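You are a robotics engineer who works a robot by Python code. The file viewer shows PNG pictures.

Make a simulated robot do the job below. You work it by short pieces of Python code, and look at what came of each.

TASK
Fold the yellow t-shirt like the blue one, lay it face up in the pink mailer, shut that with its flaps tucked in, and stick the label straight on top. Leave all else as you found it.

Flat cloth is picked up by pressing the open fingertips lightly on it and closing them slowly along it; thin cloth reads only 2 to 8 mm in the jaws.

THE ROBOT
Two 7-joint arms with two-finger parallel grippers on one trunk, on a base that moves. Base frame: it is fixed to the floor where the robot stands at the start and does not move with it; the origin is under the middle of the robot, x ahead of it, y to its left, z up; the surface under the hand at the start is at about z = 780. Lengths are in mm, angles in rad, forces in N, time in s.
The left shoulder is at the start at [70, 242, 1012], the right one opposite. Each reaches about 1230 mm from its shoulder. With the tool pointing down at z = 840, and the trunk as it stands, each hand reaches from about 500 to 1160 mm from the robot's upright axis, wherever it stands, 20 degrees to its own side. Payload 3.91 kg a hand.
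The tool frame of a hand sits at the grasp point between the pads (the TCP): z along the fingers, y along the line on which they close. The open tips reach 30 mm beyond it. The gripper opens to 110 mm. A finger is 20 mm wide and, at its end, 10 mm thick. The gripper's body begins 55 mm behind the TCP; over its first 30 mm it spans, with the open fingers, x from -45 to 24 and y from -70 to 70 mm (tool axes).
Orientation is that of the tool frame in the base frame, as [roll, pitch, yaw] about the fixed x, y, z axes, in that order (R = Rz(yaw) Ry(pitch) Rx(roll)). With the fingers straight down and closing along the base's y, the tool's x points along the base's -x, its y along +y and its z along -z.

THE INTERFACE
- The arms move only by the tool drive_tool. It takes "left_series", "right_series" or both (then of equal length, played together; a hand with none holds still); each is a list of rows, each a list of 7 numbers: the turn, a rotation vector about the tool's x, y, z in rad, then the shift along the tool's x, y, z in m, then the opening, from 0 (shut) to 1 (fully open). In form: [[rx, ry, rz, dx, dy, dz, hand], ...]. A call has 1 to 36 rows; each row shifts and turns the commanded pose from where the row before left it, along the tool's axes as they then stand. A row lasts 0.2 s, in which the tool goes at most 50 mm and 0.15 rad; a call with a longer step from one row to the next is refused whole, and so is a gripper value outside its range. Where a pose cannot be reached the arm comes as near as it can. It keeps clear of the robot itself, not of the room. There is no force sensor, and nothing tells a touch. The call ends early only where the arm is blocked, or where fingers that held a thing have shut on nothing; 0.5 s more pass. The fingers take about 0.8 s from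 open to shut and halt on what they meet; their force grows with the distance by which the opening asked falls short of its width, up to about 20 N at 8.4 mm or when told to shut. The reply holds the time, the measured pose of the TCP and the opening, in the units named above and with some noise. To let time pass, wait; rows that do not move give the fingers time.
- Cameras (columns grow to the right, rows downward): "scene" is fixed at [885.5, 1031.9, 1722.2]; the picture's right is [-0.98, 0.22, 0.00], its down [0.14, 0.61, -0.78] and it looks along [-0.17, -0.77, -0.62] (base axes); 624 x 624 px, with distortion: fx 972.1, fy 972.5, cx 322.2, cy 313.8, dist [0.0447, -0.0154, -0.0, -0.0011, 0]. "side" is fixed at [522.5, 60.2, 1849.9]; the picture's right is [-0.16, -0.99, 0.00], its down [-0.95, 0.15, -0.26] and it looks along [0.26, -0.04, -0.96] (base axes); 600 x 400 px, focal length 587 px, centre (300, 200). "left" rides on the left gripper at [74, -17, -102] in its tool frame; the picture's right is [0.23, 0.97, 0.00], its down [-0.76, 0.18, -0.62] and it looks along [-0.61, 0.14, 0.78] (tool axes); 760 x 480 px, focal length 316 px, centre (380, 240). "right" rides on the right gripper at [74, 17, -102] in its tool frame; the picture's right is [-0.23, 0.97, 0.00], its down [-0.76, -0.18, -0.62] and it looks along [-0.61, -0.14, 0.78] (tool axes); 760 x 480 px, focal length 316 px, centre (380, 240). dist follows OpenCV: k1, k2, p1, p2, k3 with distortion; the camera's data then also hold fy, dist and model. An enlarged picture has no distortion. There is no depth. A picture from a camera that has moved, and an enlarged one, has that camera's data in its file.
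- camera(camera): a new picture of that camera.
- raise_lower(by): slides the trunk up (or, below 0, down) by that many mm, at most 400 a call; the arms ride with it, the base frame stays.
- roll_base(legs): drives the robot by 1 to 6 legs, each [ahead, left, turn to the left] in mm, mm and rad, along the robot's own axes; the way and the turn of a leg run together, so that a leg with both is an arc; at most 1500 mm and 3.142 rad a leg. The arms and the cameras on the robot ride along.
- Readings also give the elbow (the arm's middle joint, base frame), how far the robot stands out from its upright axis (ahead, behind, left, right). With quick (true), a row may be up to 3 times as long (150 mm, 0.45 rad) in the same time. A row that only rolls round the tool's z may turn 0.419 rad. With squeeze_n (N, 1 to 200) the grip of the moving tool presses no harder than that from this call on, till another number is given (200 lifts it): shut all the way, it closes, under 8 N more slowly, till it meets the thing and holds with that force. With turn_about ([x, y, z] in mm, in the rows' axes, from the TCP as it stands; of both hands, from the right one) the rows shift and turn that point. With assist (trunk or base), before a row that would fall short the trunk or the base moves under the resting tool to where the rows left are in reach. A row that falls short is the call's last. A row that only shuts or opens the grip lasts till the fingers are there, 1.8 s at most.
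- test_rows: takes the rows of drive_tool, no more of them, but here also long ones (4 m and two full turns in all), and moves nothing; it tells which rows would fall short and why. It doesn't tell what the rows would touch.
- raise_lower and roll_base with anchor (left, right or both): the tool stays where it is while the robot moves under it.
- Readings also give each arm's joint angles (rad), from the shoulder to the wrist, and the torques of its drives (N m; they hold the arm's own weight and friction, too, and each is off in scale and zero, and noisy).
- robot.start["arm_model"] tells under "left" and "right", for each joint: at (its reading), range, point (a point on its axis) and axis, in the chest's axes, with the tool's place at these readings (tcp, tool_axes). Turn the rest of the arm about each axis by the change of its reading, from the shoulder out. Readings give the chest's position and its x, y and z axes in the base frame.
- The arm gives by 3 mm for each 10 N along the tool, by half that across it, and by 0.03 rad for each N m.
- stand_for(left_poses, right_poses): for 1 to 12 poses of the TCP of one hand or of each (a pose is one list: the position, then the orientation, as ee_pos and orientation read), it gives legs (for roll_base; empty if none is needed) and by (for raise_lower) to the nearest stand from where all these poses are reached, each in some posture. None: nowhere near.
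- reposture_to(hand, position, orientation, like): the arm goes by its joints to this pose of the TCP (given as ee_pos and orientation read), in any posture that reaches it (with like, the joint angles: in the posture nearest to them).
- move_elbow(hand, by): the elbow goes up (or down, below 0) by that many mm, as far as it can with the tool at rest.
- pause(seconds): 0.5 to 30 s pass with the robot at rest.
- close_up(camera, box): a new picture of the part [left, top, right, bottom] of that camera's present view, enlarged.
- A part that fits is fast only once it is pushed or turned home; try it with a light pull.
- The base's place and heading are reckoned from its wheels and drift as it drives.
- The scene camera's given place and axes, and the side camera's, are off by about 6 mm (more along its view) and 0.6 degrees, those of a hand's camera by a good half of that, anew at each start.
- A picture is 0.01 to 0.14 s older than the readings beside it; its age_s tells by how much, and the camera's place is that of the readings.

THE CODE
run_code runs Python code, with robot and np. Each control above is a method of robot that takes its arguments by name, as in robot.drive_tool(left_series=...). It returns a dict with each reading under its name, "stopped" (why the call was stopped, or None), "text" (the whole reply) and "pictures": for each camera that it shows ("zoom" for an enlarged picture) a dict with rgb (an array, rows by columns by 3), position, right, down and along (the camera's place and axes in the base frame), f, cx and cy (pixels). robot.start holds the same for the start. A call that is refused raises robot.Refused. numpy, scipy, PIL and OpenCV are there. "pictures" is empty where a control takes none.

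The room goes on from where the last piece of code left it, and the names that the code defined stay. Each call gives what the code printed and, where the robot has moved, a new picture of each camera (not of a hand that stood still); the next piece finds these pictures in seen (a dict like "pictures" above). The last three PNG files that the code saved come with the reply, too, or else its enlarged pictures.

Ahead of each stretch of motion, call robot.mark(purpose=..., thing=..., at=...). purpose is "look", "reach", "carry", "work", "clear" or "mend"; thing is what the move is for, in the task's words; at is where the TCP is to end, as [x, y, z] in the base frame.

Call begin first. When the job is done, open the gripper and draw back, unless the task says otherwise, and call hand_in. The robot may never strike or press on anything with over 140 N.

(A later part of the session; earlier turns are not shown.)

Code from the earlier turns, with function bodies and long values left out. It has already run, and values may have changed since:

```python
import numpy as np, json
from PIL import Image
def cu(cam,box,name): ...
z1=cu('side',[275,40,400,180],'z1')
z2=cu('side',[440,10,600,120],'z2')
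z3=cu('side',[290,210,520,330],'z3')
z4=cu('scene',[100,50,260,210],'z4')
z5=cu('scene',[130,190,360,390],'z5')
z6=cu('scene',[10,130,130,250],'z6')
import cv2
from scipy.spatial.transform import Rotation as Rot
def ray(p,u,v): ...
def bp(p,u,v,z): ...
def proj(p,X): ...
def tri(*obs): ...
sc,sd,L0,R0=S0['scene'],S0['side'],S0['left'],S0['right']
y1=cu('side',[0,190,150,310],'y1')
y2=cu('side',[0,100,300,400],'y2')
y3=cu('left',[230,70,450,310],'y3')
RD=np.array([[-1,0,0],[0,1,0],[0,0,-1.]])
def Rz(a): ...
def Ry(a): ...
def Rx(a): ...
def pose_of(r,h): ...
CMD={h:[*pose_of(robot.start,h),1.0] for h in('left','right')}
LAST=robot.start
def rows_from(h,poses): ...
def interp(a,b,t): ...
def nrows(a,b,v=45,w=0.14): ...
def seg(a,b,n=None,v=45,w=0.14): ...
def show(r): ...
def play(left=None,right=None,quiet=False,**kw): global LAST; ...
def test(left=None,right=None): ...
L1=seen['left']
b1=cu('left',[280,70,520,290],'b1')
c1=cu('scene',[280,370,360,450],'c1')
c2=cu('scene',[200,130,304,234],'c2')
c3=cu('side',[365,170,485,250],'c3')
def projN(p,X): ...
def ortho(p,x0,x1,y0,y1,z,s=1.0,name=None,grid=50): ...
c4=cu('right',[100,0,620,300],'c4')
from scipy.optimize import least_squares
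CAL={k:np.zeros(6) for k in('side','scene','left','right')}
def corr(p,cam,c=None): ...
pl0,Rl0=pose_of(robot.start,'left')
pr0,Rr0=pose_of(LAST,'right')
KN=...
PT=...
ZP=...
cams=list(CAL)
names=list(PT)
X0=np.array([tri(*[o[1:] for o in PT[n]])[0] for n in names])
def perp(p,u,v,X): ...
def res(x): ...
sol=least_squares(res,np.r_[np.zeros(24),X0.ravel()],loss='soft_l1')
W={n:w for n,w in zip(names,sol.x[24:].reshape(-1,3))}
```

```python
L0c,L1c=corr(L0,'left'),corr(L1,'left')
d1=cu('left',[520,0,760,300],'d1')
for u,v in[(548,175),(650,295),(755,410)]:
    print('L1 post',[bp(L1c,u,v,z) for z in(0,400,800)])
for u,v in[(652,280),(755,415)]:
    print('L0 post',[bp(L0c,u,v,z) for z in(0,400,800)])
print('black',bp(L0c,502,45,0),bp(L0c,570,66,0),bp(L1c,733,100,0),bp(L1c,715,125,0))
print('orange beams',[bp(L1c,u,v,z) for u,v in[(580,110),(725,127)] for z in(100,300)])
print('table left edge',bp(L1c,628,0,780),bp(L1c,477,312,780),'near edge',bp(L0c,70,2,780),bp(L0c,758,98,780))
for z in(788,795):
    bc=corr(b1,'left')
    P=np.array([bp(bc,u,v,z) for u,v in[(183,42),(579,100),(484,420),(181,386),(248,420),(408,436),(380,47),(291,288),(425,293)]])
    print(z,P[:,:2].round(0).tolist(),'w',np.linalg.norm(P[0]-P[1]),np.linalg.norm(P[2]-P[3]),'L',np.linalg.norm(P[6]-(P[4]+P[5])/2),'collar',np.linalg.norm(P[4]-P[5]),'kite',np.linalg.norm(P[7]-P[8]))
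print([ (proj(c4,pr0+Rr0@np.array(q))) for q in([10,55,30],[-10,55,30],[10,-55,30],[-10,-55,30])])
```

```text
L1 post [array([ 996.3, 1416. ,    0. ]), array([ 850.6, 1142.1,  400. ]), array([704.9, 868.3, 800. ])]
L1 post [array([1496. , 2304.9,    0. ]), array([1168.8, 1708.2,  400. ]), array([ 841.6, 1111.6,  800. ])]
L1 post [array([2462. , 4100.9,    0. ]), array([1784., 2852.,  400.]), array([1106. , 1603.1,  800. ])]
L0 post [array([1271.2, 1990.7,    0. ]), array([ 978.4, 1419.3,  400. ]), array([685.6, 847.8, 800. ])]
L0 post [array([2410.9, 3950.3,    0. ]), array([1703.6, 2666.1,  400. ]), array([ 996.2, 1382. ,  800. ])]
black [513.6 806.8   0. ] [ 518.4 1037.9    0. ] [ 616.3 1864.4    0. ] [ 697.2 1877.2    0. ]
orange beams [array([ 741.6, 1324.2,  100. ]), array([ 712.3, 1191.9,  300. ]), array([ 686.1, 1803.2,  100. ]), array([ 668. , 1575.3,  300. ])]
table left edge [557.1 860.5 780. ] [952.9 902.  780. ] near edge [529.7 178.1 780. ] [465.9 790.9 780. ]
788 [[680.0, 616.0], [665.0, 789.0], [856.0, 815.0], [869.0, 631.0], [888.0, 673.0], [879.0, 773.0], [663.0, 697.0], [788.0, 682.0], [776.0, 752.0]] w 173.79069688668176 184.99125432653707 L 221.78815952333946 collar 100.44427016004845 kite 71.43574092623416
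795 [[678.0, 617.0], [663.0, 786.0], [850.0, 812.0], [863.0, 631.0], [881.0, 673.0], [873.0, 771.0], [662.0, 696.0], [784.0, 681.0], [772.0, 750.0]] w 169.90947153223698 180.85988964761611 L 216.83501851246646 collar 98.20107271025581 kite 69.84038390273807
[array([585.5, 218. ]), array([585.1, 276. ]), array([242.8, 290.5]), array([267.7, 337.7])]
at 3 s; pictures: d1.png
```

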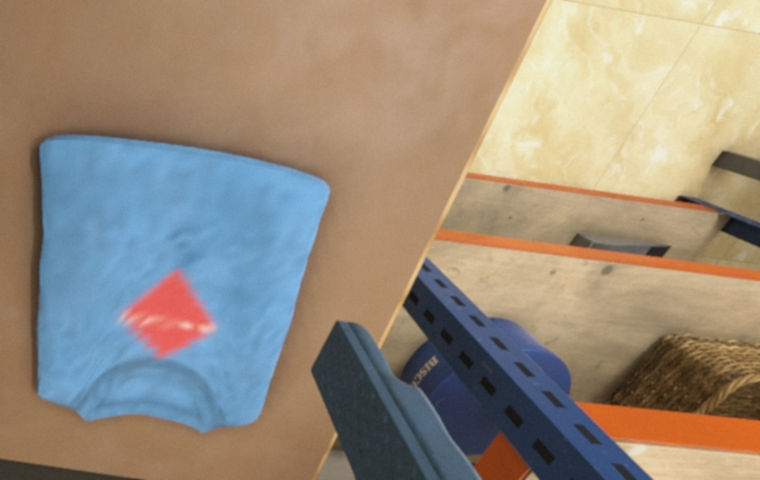

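```python
def sync(r,hs=('left','right')):
    for h in hs:
        p,R=pose_of(r,h); CMD[h]=[p,R,CMD[h][2]]
def ease(n,a=0.25):
    t=(np.arange(n)+.5)/n; w=np.minimum(1,np.minimum(t,1-t)/a+0.15); return np.cumsum(w)/w.sum()
def line(a,b,n=None,v=48,w=0.145):
    n=n or 1
    while True:
        ts=ease(n); P=[interp(a,b,t) for t in ts]
        if all(nrows(x,y,v,w)==1 for x,y in zip([a]+P[:-1],P)): return P
        n+=1
def both(a,b,**k):
    n=max(len(line(CMD['left'],a,**k)),len(line(CMD['right'],b,**k)))
    k.pop('n',None)
    return line(CMD['left'],a,n=n,**k),line(CMD['right'],b,n=n,**k)
SO=np.array([833.3,91.3,0]); eu=np.array([.9963,.0857,0]); ev=np.array([-.0857,.9963,0]); ez=np.array([0,0,1.])
def SH(u,v,z): return SO+u*eu+v*ev+z*ez
RP=Rz(-85.1)@RD
robot.mark(purpose='reach',thing='yellow t-shirt',at=SH(-88,18,811).tolist())
r=robot.roll_base(legs=[[0,280,0]],anchor='left'); LAST=r; print(r['text'])
sync(r)
l,rr=both((SH(-88,410,826),RP,.41),(SH(-88,18,826),RP,.41))
t=test(left=l,right=rr)
if 'every row' in t['text']:
    r=play(left=l,right=rr); print(r['left_elbow'],r['right_elbow'],r['left_joint torques'],r['right_joint torques'])
```

```text
t: 8.8
left_ee_pos: [666.9, 679.1, 1001.3]
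left_orientation: [-3.14, -0.002, -3.138]
left_finger_gap: 110.0
left_joint angles: [2.286, 1.134, -2.073, 1.972, 1.888, -1.602, 0.77]
left_joint torques: [23.95, -16.7, 15.78, -5.15, 0.0, 0.21, 0.51]
left_elbow: [274.0, 998.0, 1168.0]
right_ee_pos: [721.7, 122.7, 1020.0]
right_orientation: [-3.138, -0.004, -3.138]
right_finger_gap: 110.0
right_joint angles: [1.876, 0.761, -1.569, 1.868, -1.3, 1.707, -2.018]
right_joint torques: [40.07, -0.42, 20.37, -5.29, -0.11, -0.06, -0.24]
right_elbow: [468.0, -309.0, 1138.0]
trunk travel left (down, up): [-457.0, 483.0]
robot x, y, heading: [0.9, 276.1, 0.004]
stands out: [780.0, 270.0, 820.0, 670.0]
chest position: [7.7, 280.1, 1011.8]
chest axes: [[1.0, 0.0026, -0.0087], [-0.0026, 1.0, -0.0018], [0.0087, 0.0018, 1.0]]
every row is in reach
left [710.5 492.4 826.3] err [0.  0.2 0.3] rot err 0.005 gap 44.3 q [1.943, 0.833, -2.016, 1.981, 1.728, -1.326, -0.415]
right [743.3 101.1 827. ] err [-0.8 -0.6  1. ] rot err 0.003 gap 44.2 q [1.731, 0.794, -1.751, 1.899, -1.496, 1.466, -0.562]
t 12.9 stopped None
[435.0, 900.0, 1139.0] [471.0, -324.0, 1070.0] [30.97, -6.7, 15.81, -2.76, -0.11, 0.16, 0.53] [40.21, 1.28, 21.05, -2.93, -0.04, -0.01, -0.18]
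at 13 s; pictures: scene, right, left, side
```

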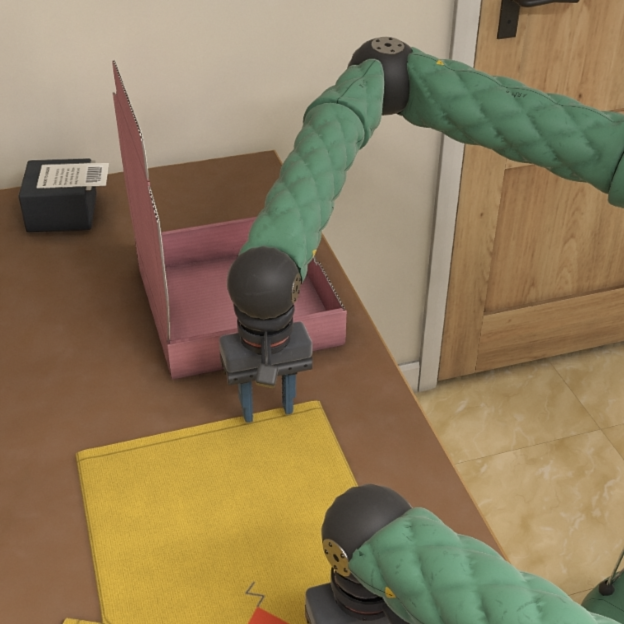

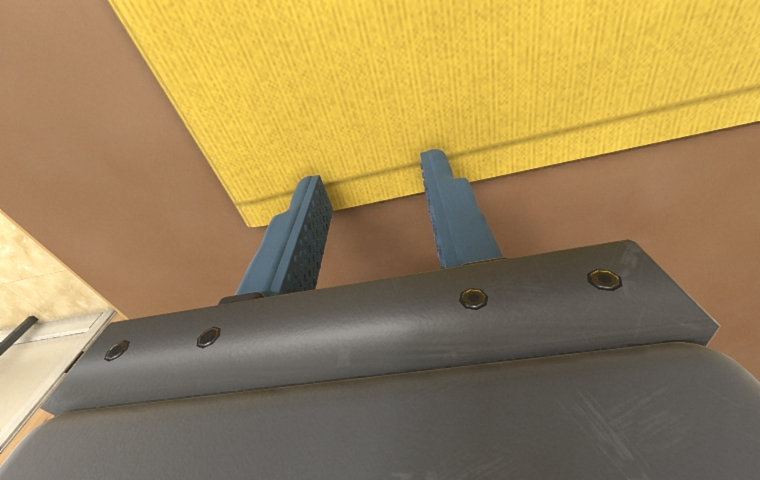

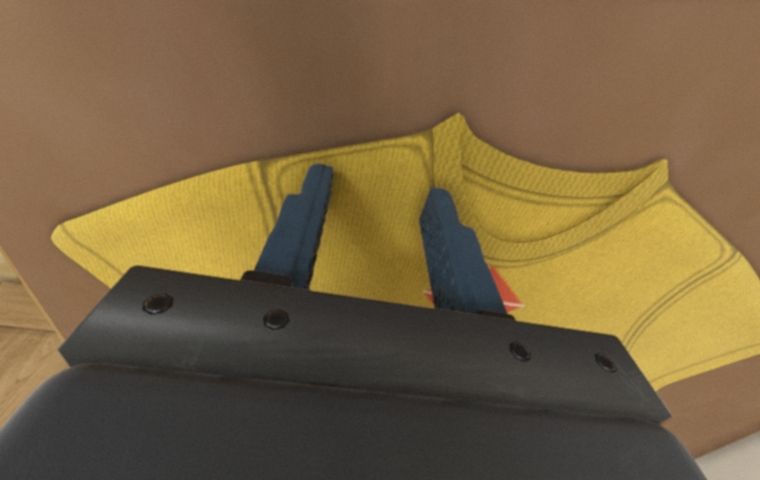

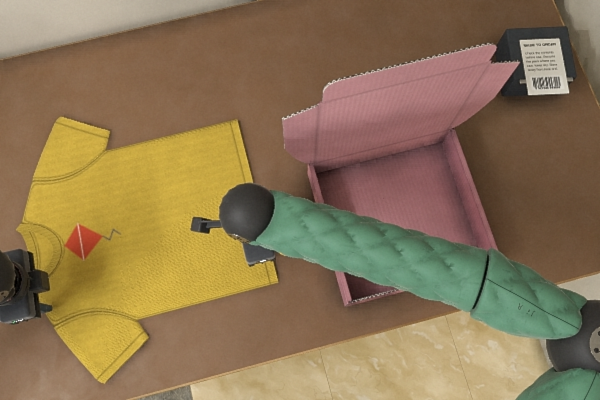

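```python
L2,R2=seen['left'],seen['right']; sd2,sc2=seen['side'],seen['scene']
def uv(P): return np.array([(P-SO)@eu,(P-SO)@ev])
print('hemN from right',bp(corr(R2,'right'),248,226,782),uv(bp(corr(R2,'right'),248,226,782)))
for n,(u,v) in dict(neckN=(458,112),neckF=(667,158),slNb=(51,236),sh=(255,160),shline=(380,139)).items():
    P=bp(corr(L2,'left'),u,v,782); print(n,P,uv(P))
print('tri neckN',tri((corr(L2,'left'),458,112),(corr(y1,'side'),80,319)),'hemN',tri((corr(R2,'right'),248,226),(corr(c1,'scene'),309,241),(corr(y2,'side'),371,243)))
e1=cu('side',[400,50,540,170],'e1')
e2=cu('left',[400,90,700,280],'e2')
e3=cu('scene',[220,340,324,444],'e3')
tq0={h:np.mean([robot.camera(camera='side').get(h+'_joint torques',LAST[h+'_joint torques']) for i in range(1)],0) for h in('left','right')}
print(tq0)
```

```text
hemN from right [667.8  75.7 782. ] [-166.2   -1.4]
neckN [732.8 534.5 782. ] [-62.2 450.2]
neckF [839.6 545.5 782. ] [ 45.2 452. ]
slNb [540.2 401.8 782. ] [-265.4  334.5]
sh [648.7 484.5 782. ] [-150.2  407.6]
shline [703.5 512.6 782. ] [-93.2 430.9]
tri neckN (array([735.6, 534.6, 781. ]), [2.4, 2.4]) hemN (array([668.7,  76.8, 782.9]), [0.5, 0.5, 0.3])
{'left': array([31. , -6.7, 15.8, -2.8, -0.1,  0.2,  0.5]), 'right': array([40.2,  1.3, 21.1, -2.9, -0. , -0. , -0.2])}
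at 13 s; pictures: e1.png, e2.png, e3.png
```

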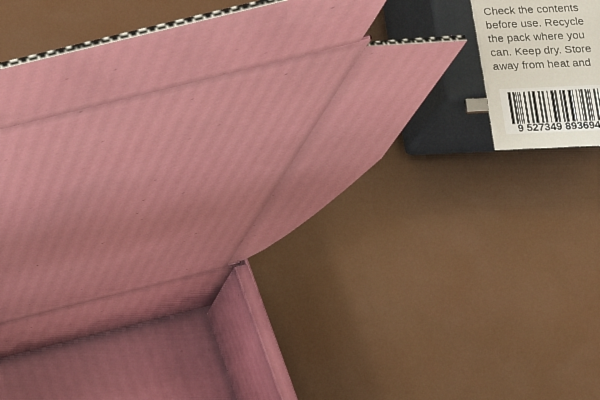

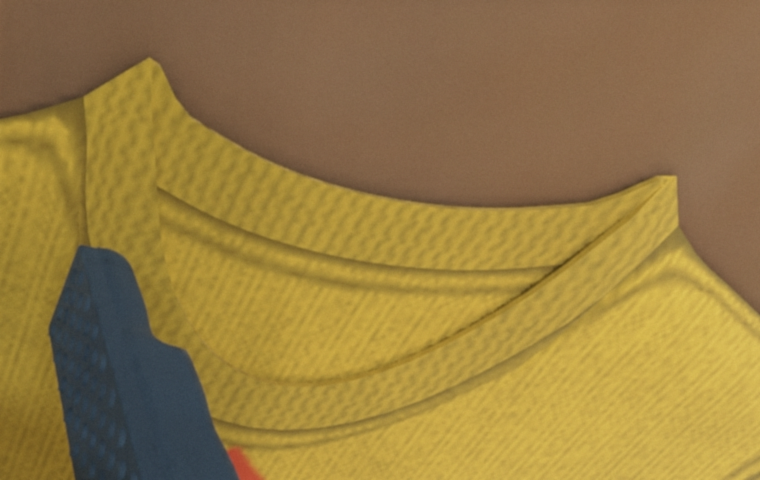

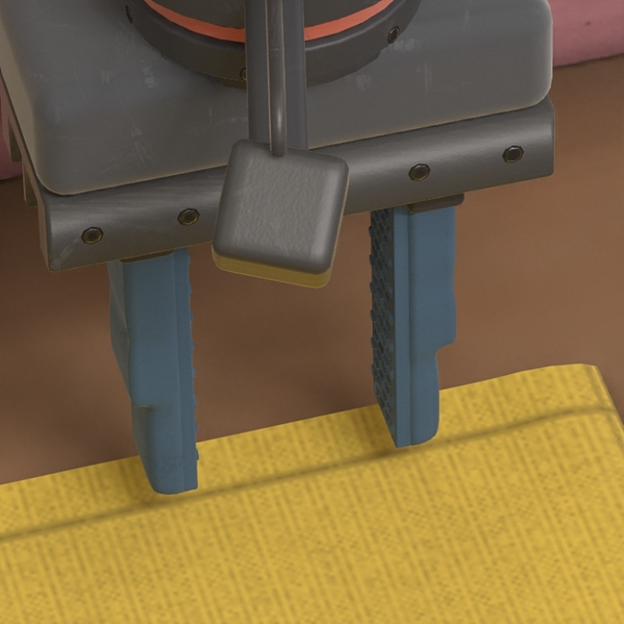

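```python
AM=robot.start['arm_model']
def fk(h,q,r):
    m=AM[h]; R=np.eye(3); t=np.zeros(3); pts=[];axs=[]
    for i in range(7):
        p=R@np.array(m['point'][i])+t; a=R@np.array(m['axis'][i]); a/=np.linalg.norm(a); pts.append(p);axs.append(a)
        Ri=Rot.from_rotvec(a*(q[i]-m['at'][i])).as_matrix(); R=Ri@R; t=Ri@(t-p)+p
    C=np.array(r['chest axes']).T; c=np.array(r['chest position'])
    tcp=C@(R@np.array(m['tcp'])+t)+c; Rt=C@R@np.array(m['tool_axes']).T
    pts=np.array(pts)@C.T+c; axs=np.array(axs)@C.T
    J=np.vstack([np.cross(axs,tcp-pts).T/1000,axs.T])
    return tcp,Rt,pts,J
def dforce(h,r0,r1):
    J=fk(h,r1[h+'_joint angles'],r1)[3]; dt=np.array(r1[h+'_joint torques'])-np.array(r0[h+'_joint torques'])
    return -np.linalg.lstsq(J[:3].T,dt,rcond=None)[0]   # force on the hand
r0=LAST
l,rr=both((SH(-96,411,811),RP,.41),(SH(-88,18,811),RP,.41),n=4)
l=line(CMD['left'],(SH(-96,411,811),RP,.41),n=4); rr=line(CMD['right'],(SH(-88,18,811),RP,.41),n=4)
r=play(left=l,right=rr)
for h in('left','right'): print(h,dforce(h,r0,r),r[h+'_joint torques'],fk(h,r[h+'_joint angles'],r)[0])
```

```text
left [702.4 493.  812.6] err [-0.   0.4  1.6] rot err 0.004 gap 44.4 q [1.941, 0.838, -2.039, 2.002, 1.709, -1.302, -0.4]
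right [743.  100.9 812.8] err [-1.1 -0.8  1.8] rot err 0.004 gap 44.2 q [1.723, 0.792, -1.77, 1.899, -1.508, 1.445, -0.56]
t 14.1 stopped None
left [ 2.9 -1.2  2.6] [28.84, -6.06, 13.76, -1.26, 0.07, 0.1, 0.48] [695.5 491.8 819. ]
right [0.3 0.3 2.2] [38.63, 1.51, 19.83, -2.75, -0.07, -0.01, -0.24] [736.5 100.  818.6]
at 14 s; pictures: scene, right, left, side
```

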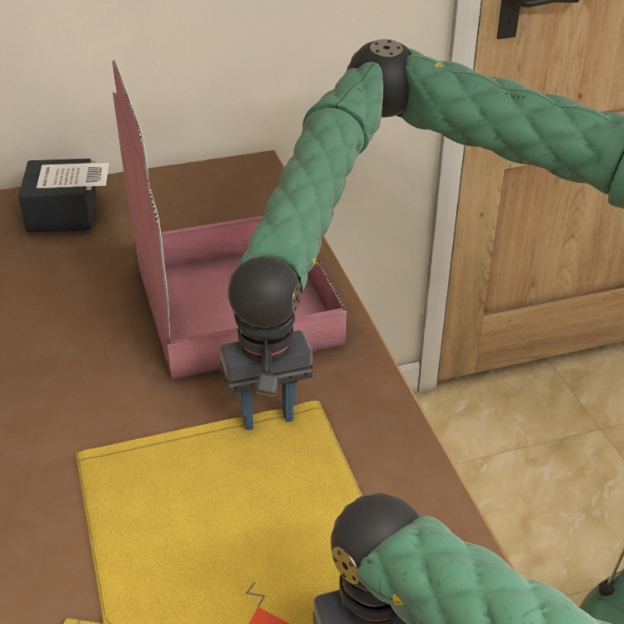

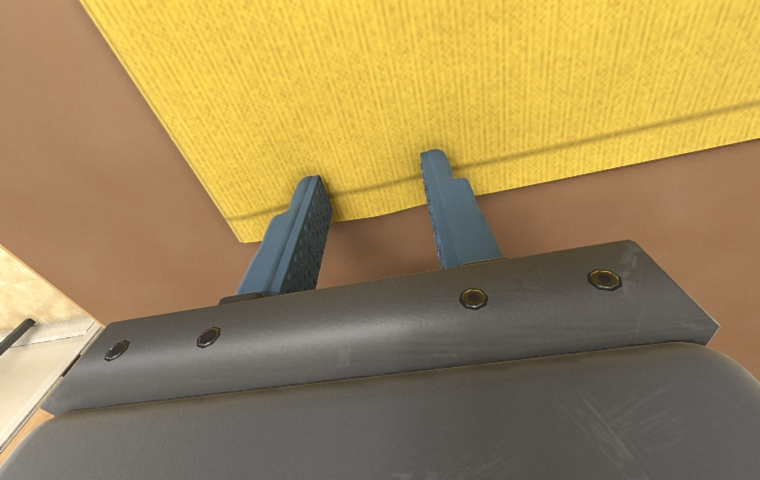

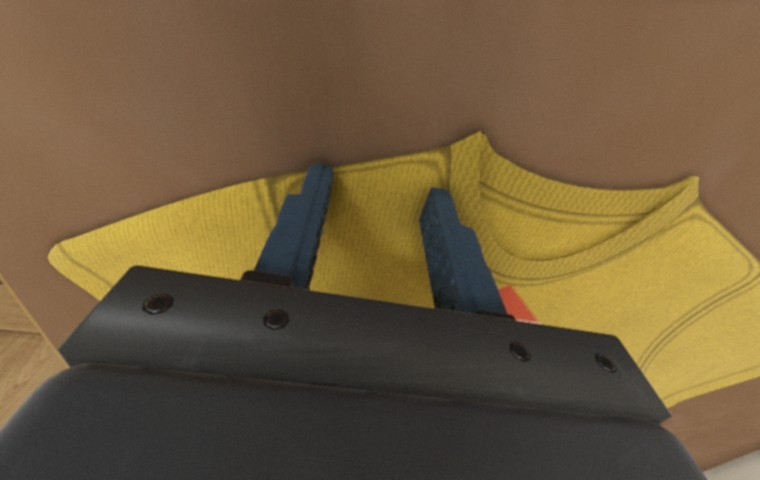

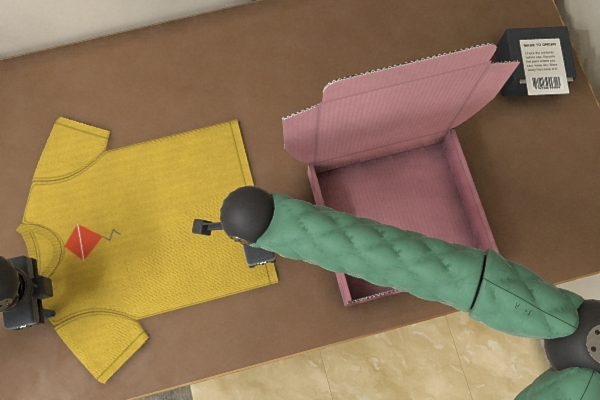

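```python
def pinch(h,dz=0,n=5,g0=None):
    p,R,g=CMD[h]; p2=p+[0,0,dz]; out=[]
    if dz: out.append((p2,R,g))
    for gg in np.linspace(g,0.125,n)[1:]: out.append((p2,R,gg))
    out+= [(p2,R,0.0)]*2
    return out
r=play(left=pinch('left',-2,7),right=pinch('right',-2,7))
for h in('left','right'): print(h,dforce(h,r0,r))
f1=cu('left',[280,110,500,280],'f1'); f2=cu('right',[260,110,500,280],'f2')
```

```text
left [702.6 493.1 812.4] err [0.2 0.5 3.4] rot err 0.005 gap 5.0 q [1.936, 0.84, -2.033, 1.998, 1.71, -1.299, -0.405]
right [743.9 100.9 812.5] err [-0.2 -0.8  3.5] rot err 0.003 gap 5.2 q [1.721, 0.792, -1.768, 1.895, -1.508, 1.445, -0.564]
t 21.6 stopped None
left [ 3.6 -0.1  5.4]
right [1.5 1.3 5.2]
at 22 s; pictures: scene, right, left, side, f1.png, f2.png
```

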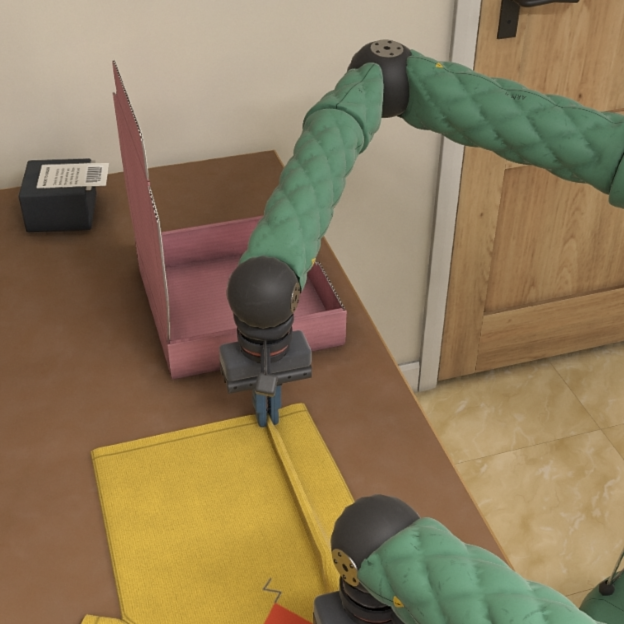

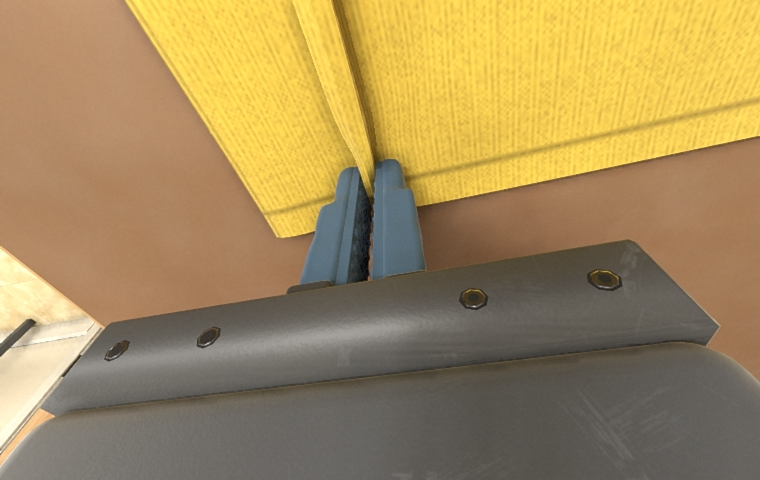

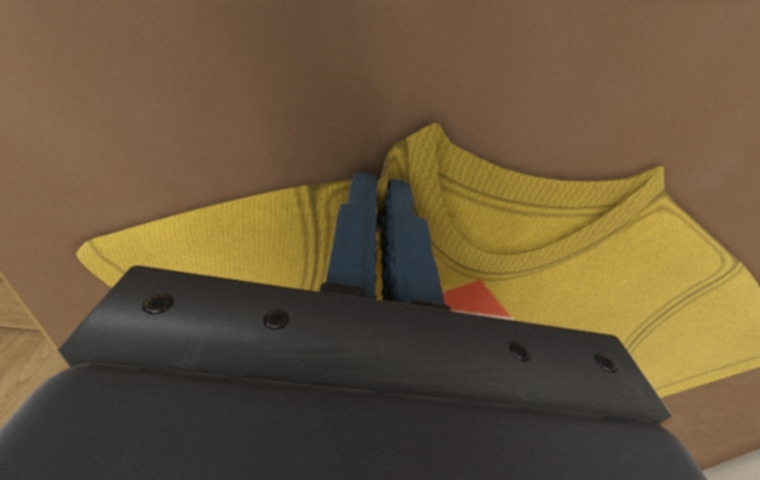

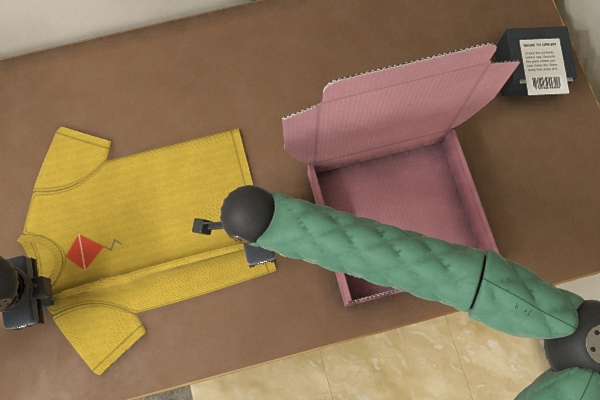

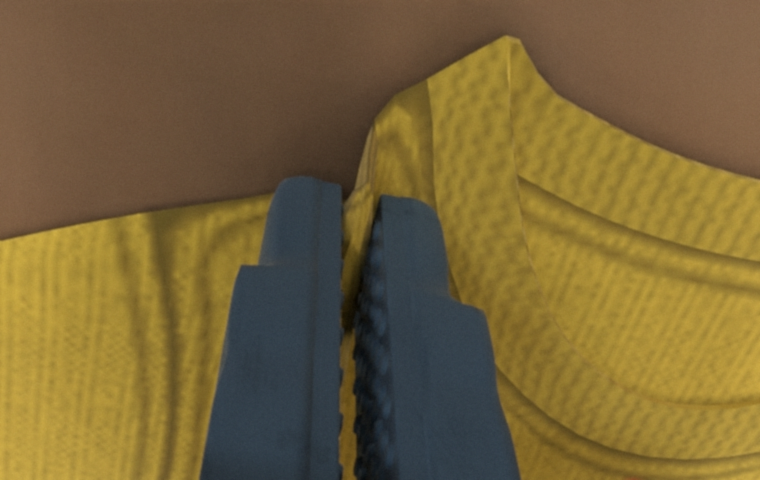

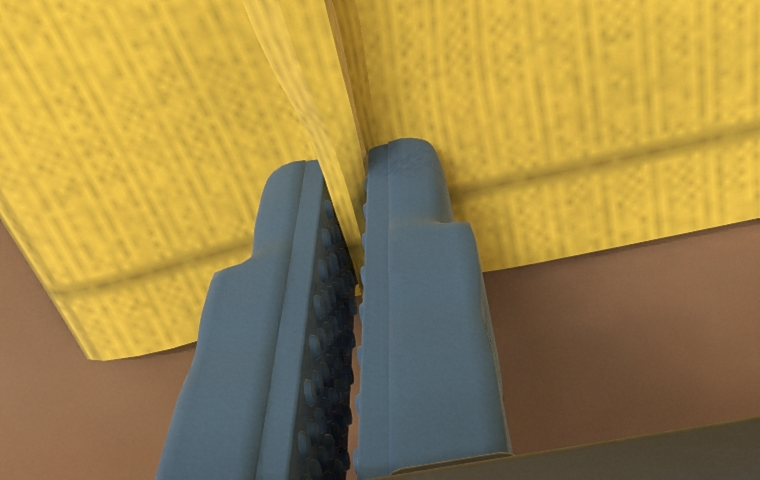

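```python
def bez(ctrl,t):
    P=[np.array(c,float) for c in ctrl]
    while len(P)>1: P=[a*(1-t)+b*t for a,b in zip(P[:-1],P[1:])]
    return P[0]
def ok(a,P,v=49,w=0.148): return all(nrows(x,y,v,w)==1 for x,y in zip([a]+P[:-1],P))
D0=np.linalg.norm((CMD['left'][0]-CMD['right'][0])[:2]); print(D0)
m0=(CMD['left'][0]+CMD['right'][0])/2; dd=CMD['left'][0]-CMD['right'][0]; a0=np.degrees(np.arctan2(-dd[0],dd[1])); print(m0,a0)
def pair(m,a,D,Rl,Rr,g=0.0):
    e=Rz(a)@[0,1,0]; return (m+e*D/2,Rz(a)@Rl,g),(m-e*D/2,Rz(a)@Rr,g)
RQ=Rz(-a0)@RP
a1=-7.5; eu1=Rz(a1)@[1,0,0]
mF=np.array([842,312,816.]); m1=mF-eu1*350; m1[2]=1170
ctrl=[m0,m0+[-10,0,230],m1+[90,0,0],m1]
n=18; ts=ease(n,.3)
PP=[pair(bez(ctrl,t),a0+(a1-a0)*t,D0+3*min(1,3*t),RQ,RQ) for t in ts]
l=[p[0] for p in PP]; rr=[p[1] for p in PP]
print(ok(CMD['left'],l),ok(CMD['right'],rr),l[-1][0],rr[-1][0])
t=test(left=l,right=rr)
if 'every row' in t['text']:
    robot.mark(purpose='work',thing='yellow t-shirt',at=rr[-1][0].tolist())
    r=play(left=l,right=rr); print(r['left_elbow'],r['right_elbow'])
```

```text
393.07319708463973
[723.3 297.1 809. ] 6.082547098367148
True True [ 520.8  554.  1170. ] [ 469.1  161.3 1170. ]
every row is in reach
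left [ 520.9  554.4 1170.4] err [0.1 0.4 0.4] rot err 0.005 gap 4.7 q [2.402, 1.052, -1.759, 2.136, 2.204, -1.798, -0.604]
right [ 468.2  159.9 1170.7] err [-0.9 -1.4  0.7] rot err 0.004 gap 4.7 q [2.222, 0.801, -1.477, 2.199, -0.867, 1.731, 0.063]
t 26.4 stopped None
[274.0, 973.0, 1229.0] [389.0, -326.0, 1259.0]
at 26 s; pictures: scene, right, left, side
```

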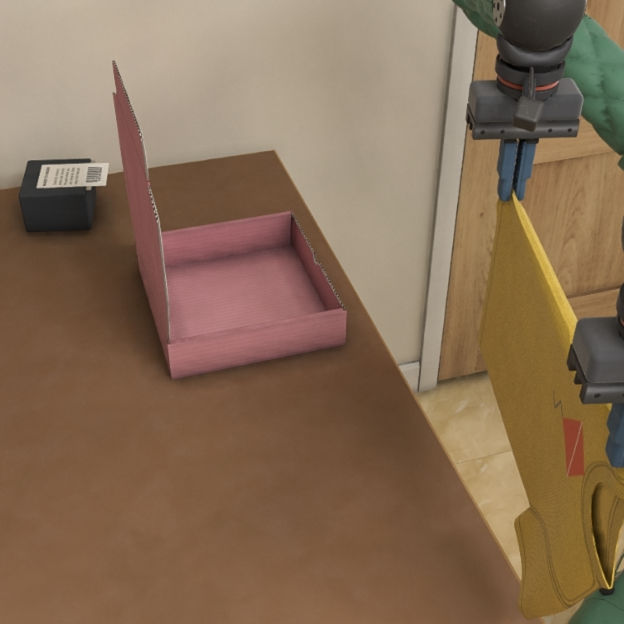

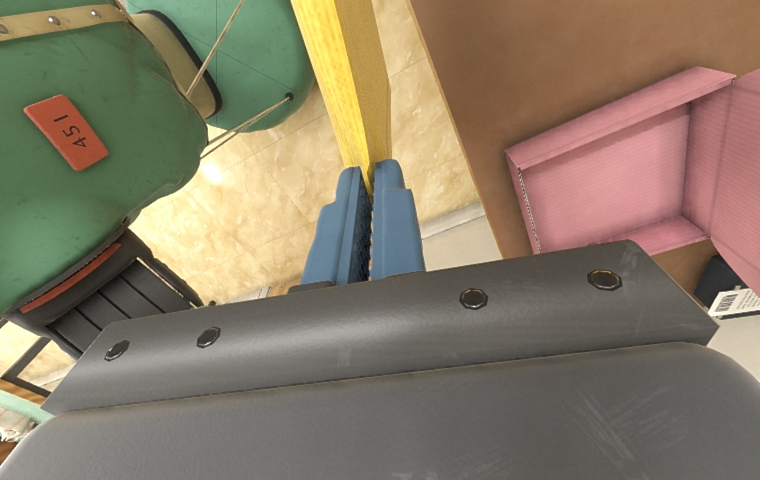

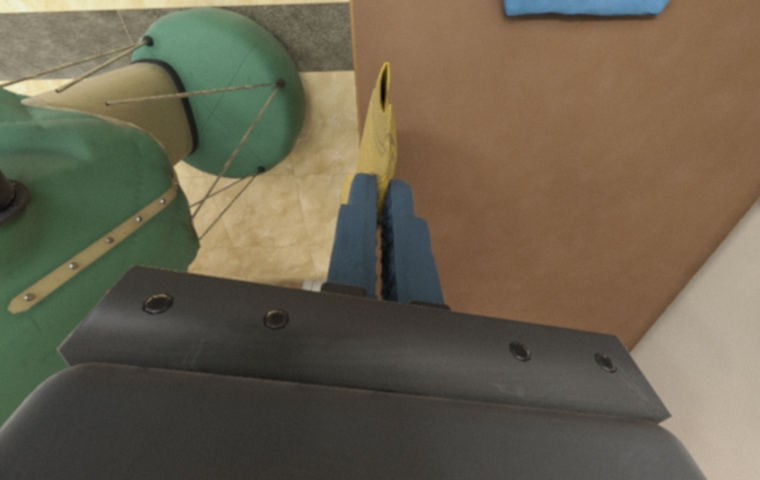

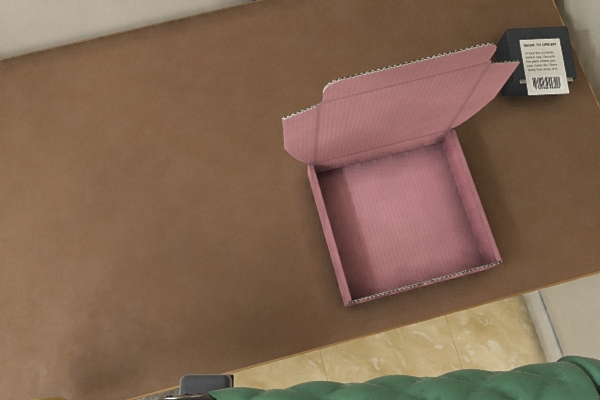

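```python
sc3=corr(seen['scene'],'scene')
def bpp(p,u,v,P0,n):
    o,d=ray(p,u,v); n=np.array(n,float); return o+d*((np.array(P0)-o)@n)/(d@n)
for n_,(u,v) in dict(tip=(527,617),sla=(516,522),hem=(481,355),neck=(607,593)).items(): print(n_,bpp(sc3,u,v,m1,eu1))
g1=cu('side',[270,30,530,320],'g1'); g2=cu('right',[490,50,760,280],'g2'); g3=cu('scene',[424,424,624,624],'g3')
```

```text
tip [506.4 444.5 755.9]
sla [495.3 360.2 818.6]
hem [466.1 138.2 882.7]
neck [ 524.9  584.8 1000.3]
at 27 s; pictures: g1.png, g2.png, g3.png
```

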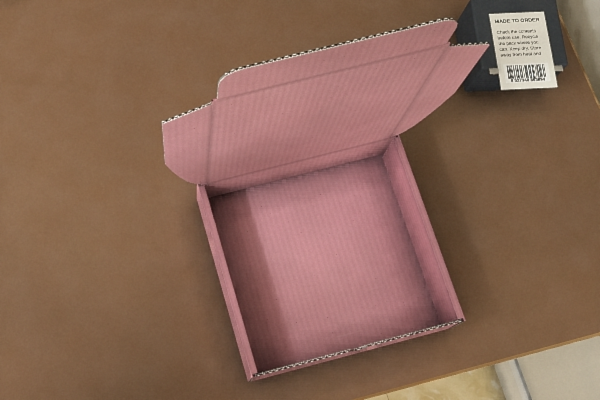

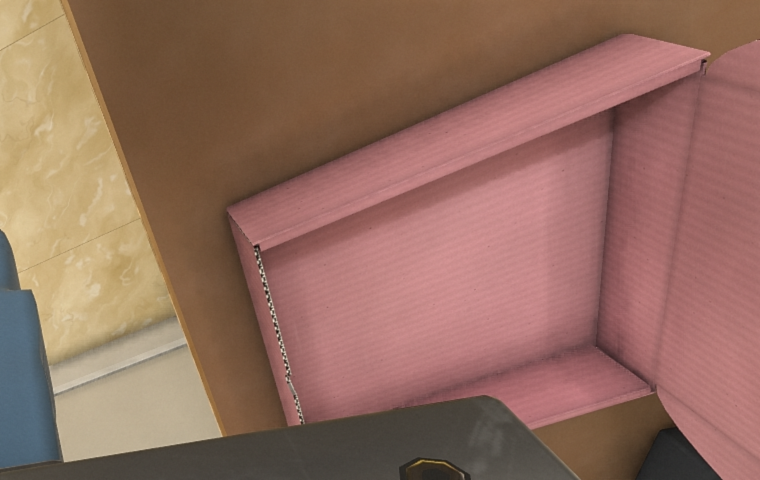

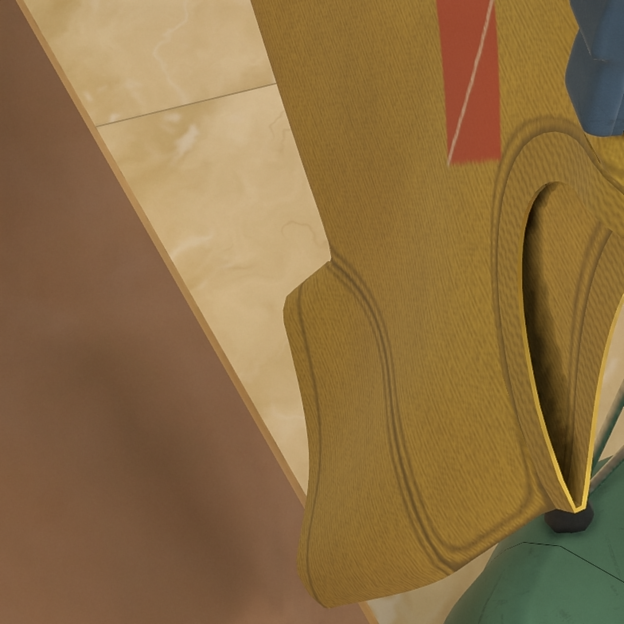

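```python
mF=np.array([854,314,819.])
ctrl=[m1,m1+eu1*130+[0,0,-70],mF-eu1*90+[0,0,90],mF]
n=20; ts=ease(n,.25)
PP=[pair(bez(ctrl,t),a1,D0+3,RQ,RQ) for t in ts]
l=[p[0] for p in PP]; rr=[p[1] for p in PP]
print(ok(CMD['left'],l),ok(CMD['right'],rr),l[-1][0],rr[-1][0])
t=test(left=l,right=rr)
if 'every row' in t['text']:
    robot.mark(purpose='work',thing='yellow t-shirt',at=rr[-1][0].tolist())
    r=play(left=l,right=rr); print(r['left_elbow'],r['right_elbow'])
```

```text
True True [879.8 510.3 819. ] [828.2 117.7 819. ]
every row is in reach
left [879.4 510.4 819.2] err [-0.4  0.1  0.2] rot err 0.003 gap 4.7 q [1.836, 0.677, -1.962, 1.536, 1.784, -1.353, -0.929]
right [827.3 116.  820.1] err [-0.9 -1.7  1.1] rot err 0.002 gap 4.7 q [1.726, 0.682, -1.775, 1.679, -1.473, 1.447, -0.438]
t 31.7 stopped None
[499.0, 834.0, 1116.0] [509.0, -276.0, 1074.0]
at 32 s; pictures: scene, right, left, side
```

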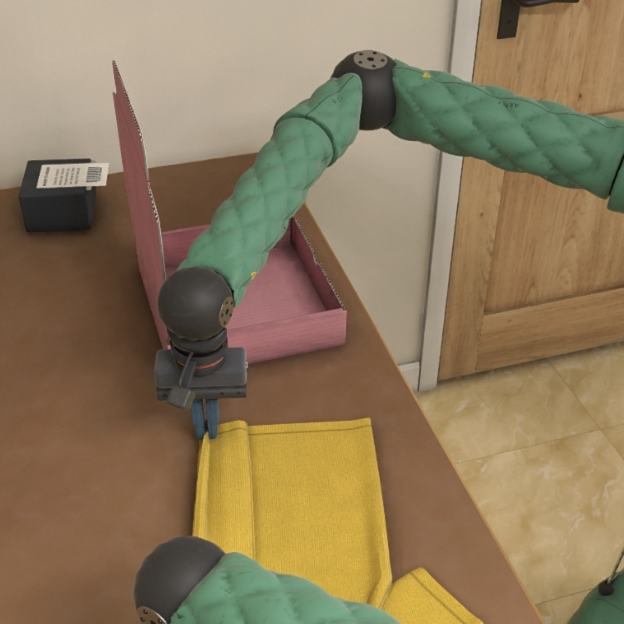

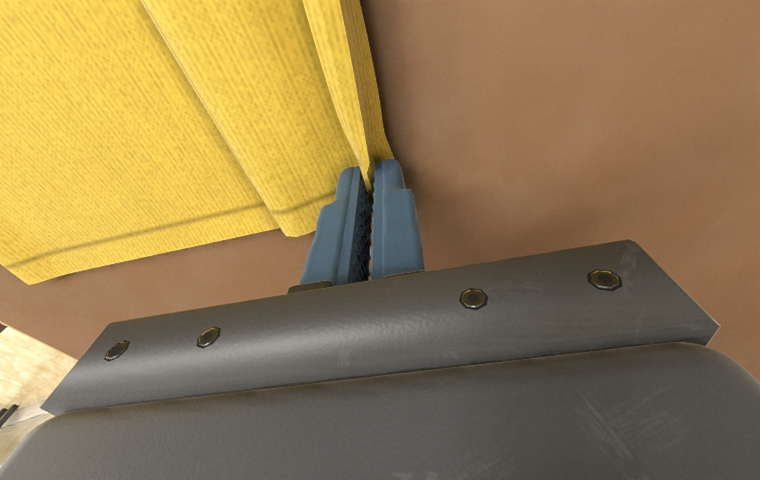

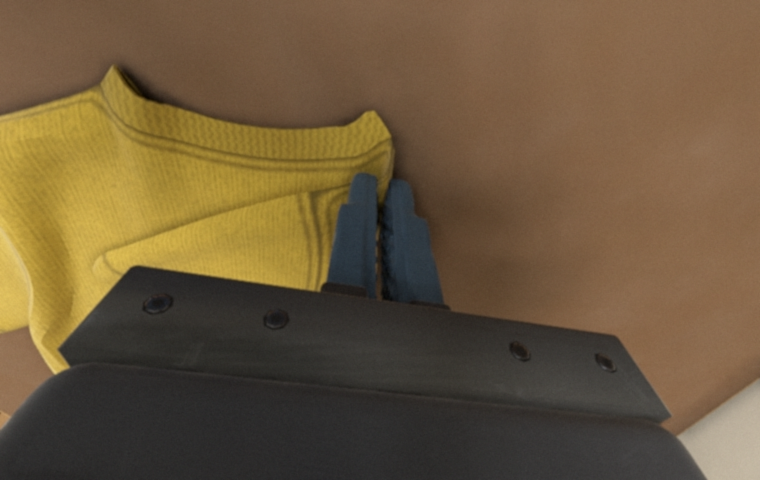

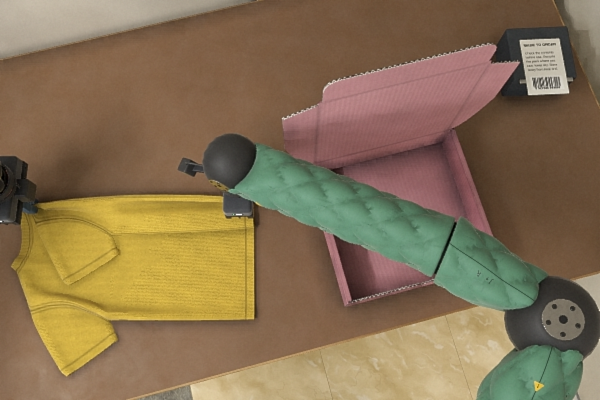

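```python
h1=cu('side',[0,180,270,390],'h1')
ortho(corr(h1,'side'),480,950,50,620,784,1.6,'o1')
h2=cu('left',[0,50,300,380],'h2')
```

```text
at 32 s; pictures: h1.png, o1.png, h2.png
```

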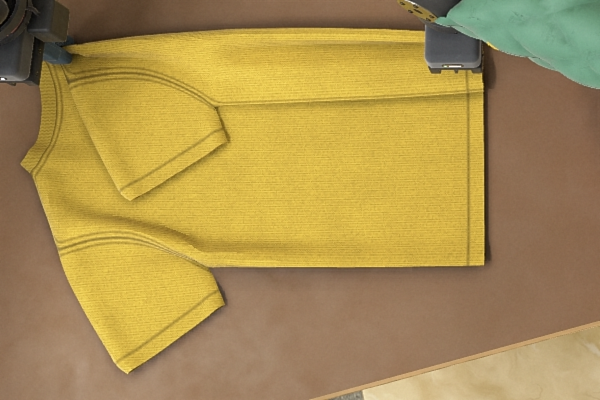

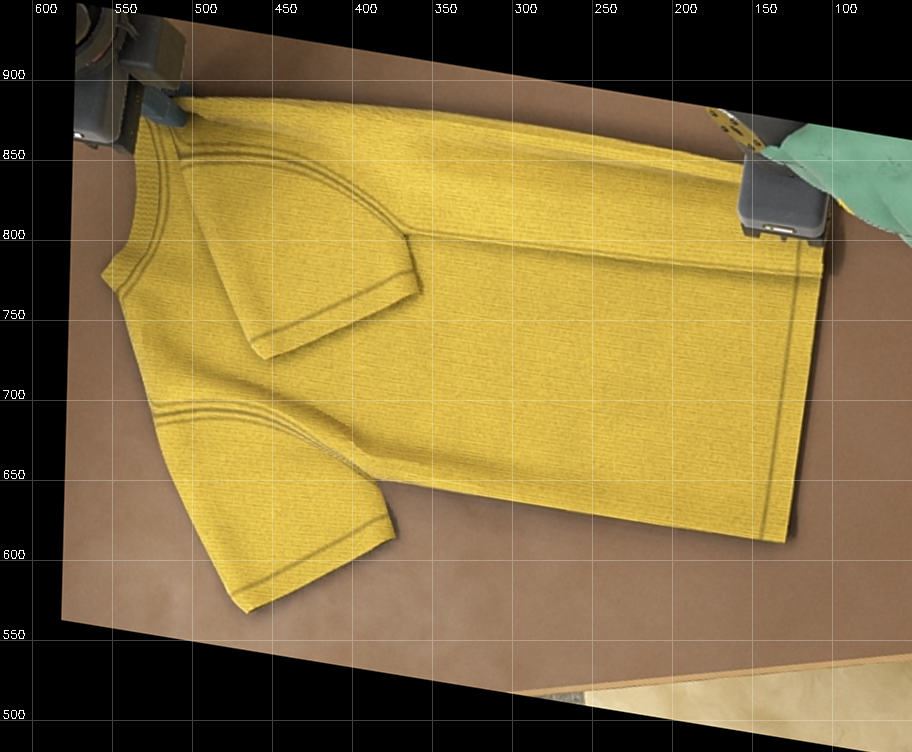

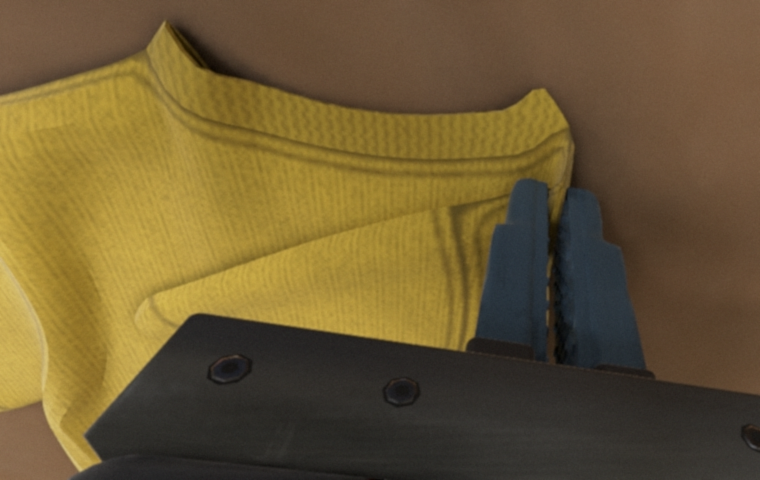

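```python
def spline(a,wps,n=None,v=47,w=0.14,eas=.25):
    """smooth path from pose a through waypoint poses (corner-rounded polyline)"""
    K=[a]+list(wps); dense=[a]
    for x,y in zip(K[:-1],K[1:]):
        m=max(2,int(20*max(np.linalg.norm(x[0]-y[0])/v,Rot.from_matrix(x[1].T@y[1]).magnitude()/w)))
        dense+=[interp(x,y,(i+1)/m) for i in range(m)]
    N=len(dense); k=25; P=np.array([d[0] for d in dense]); Ps=P.copy()
    for i in range(N):
        j=min(k,i,N-1-i); Ps[i]=P[i-j:i+j+1].mean(0)
    n=n or 2
    while True:
        idx=np.round(ease(n,eas)*(N-1)).astype(int)
        out=[(Ps[i],dense[i][1],dense[i][2]) for i in idx]
        if ok(a,out): return out
        n+=1
def spline2(wl,wr,n=None,**k):
    n=max(n or 0,len(spline(CMD['left'],wl,**k)),len(spline(CMD['right'],wr,**k)))
    while True:
        l,r_=spline(CMD['left'],wl,n=n,**k),spline(CMD['right'],wr,n=n,**k)
        if len(l)==len(r_): return l,r_
        n=max(len(l),len(r_))
S={}
for h,d in(('left',18),('right',10)):
    p,R,g=CMD[h]
    S[h]=[(p+eu1*d*t,R,0.0) for t in(.4,.8,1)]
r=play(left=S['left'],right=S['right'],quiet=True)
robot.mark(purpose='clear',thing='yellow t-shirt',at=(CMD['right'][0]+eu1*10+[0,0,60]).tolist())
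for h in S:
    p,R,g=CMD[h]
    S[h]=[(p+eu1*2+[0,0,1],R,.16),(p+eu1*6+[0,0,3],R,.25),(p+eu1*10+[0,0,14],R,.345),(p+eu1*10+[0,0,40],R,.345)]
RF=Rz(a1)@RQ
pL=np.array([604,459,850.]); pR=np.array([642,144,850.])
aL,aR=S['left'][-1],S['right'][-1]
l=spline(aL,[(aL[0]+[-20,0,45],RF,.345),(pL+[40,0,50],RF,.345),(pL,RF,.345)],n=9,eas=.2)
rr=spline(aR,[(aR[0]+[-20,0,45],RF,.345),(pR+[40,0,50],RF,.345),(pR,RF,.345)],n=len(l),eas=.2)
r=play(left=S['left'],right=S['right'],quiet=True)
robot.mark(purpose='reach',thing='yellow t-shirt',at=[642,144,809])
r=play(left=l,right=rr)
```

```text
left [603.6 459.3 850.5] err [-0.4  0.3  0.5] rot err 0.003 gap 37.7 q [1.995, 0.873, -1.988, 2.218, 1.73, -1.34, -0.452]
right [641.1 142.6 851.3] err [-0.9 -1.4  1.3] rot err 0.002 gap 37.8 q [1.806, 0.801, -1.773, 2.122, -1.456, 1.456, -0.119]
t 37.6 stopped None
at 38 s; pictures: scene, right, left, side
```

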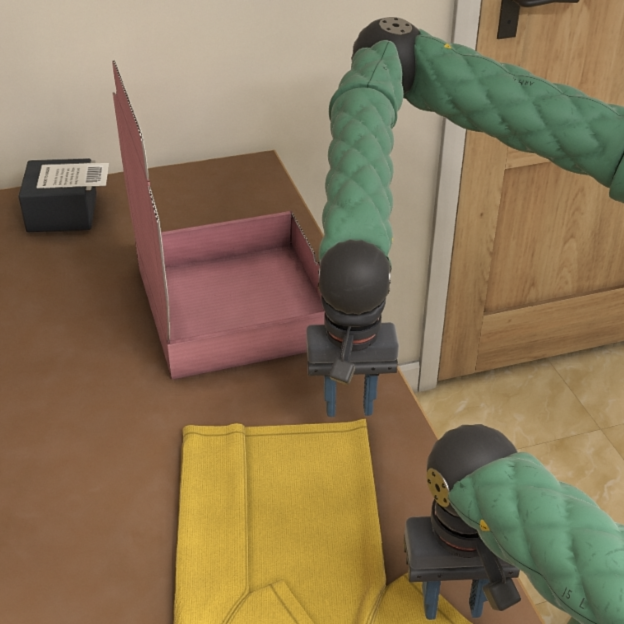

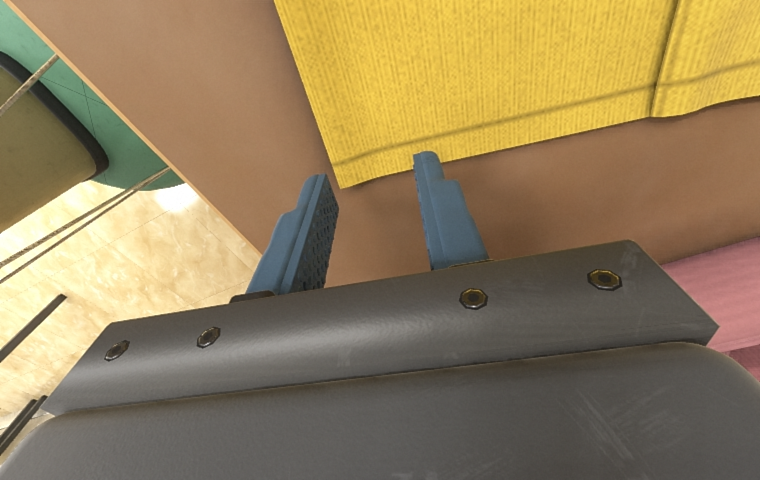

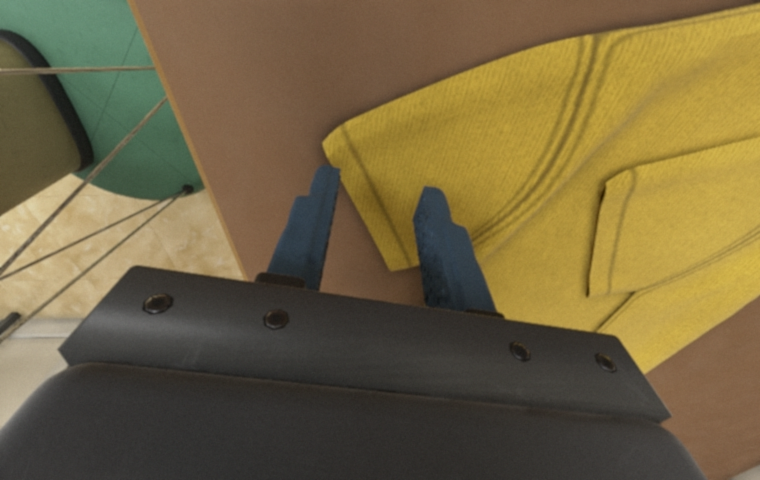

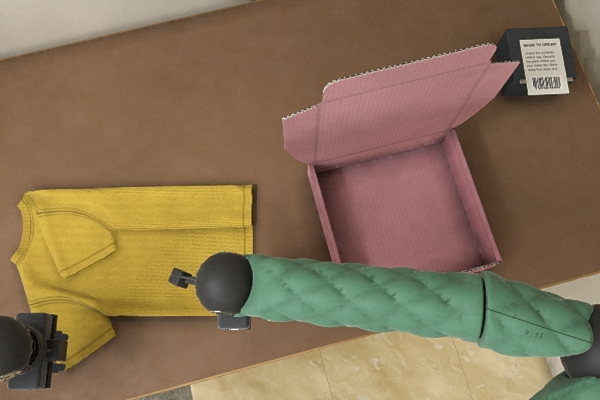

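```python
h1=cu('side',[0,170,270,380],'h1')
ortho(corr(h1,'side'),520,950,50,620,784,1.7,'o1')
ortho(corr(seen['left'],'left'),520,950,250,620,783,1.7,'o2')
Lc,Rc,Sc=corr(seen['left'],'left'),corr(seen['right'],'right'),corr(seen['scene'],'scene')
print('tip b',bp(Lc,322,146,782),bp(Lc,331,131,782),'a',bp(Lc,390,271,782),'sh',bp(Lc,585,36,782))
print('hem near',bp(Rc,341,189,782),bp(Sc,366,420,782),'hem fold',bp(Sc,183,426,786),'flap edge',bp(Sc,244,424,786))
```

```text
tip b [570.4 464.7 782. ] [575.6 473.4 782. ] a [616.7 371.7 782. ] sh [691.  524.7 782. ]
hem near [612.  125.7 782. ] [614.7 126.1 782. ] hem fold [858.6  90.1 786. ] flap edge [778.3 103.3 786. ]
at 38 s; pictures: h1.png, o1.png, o2.png
```

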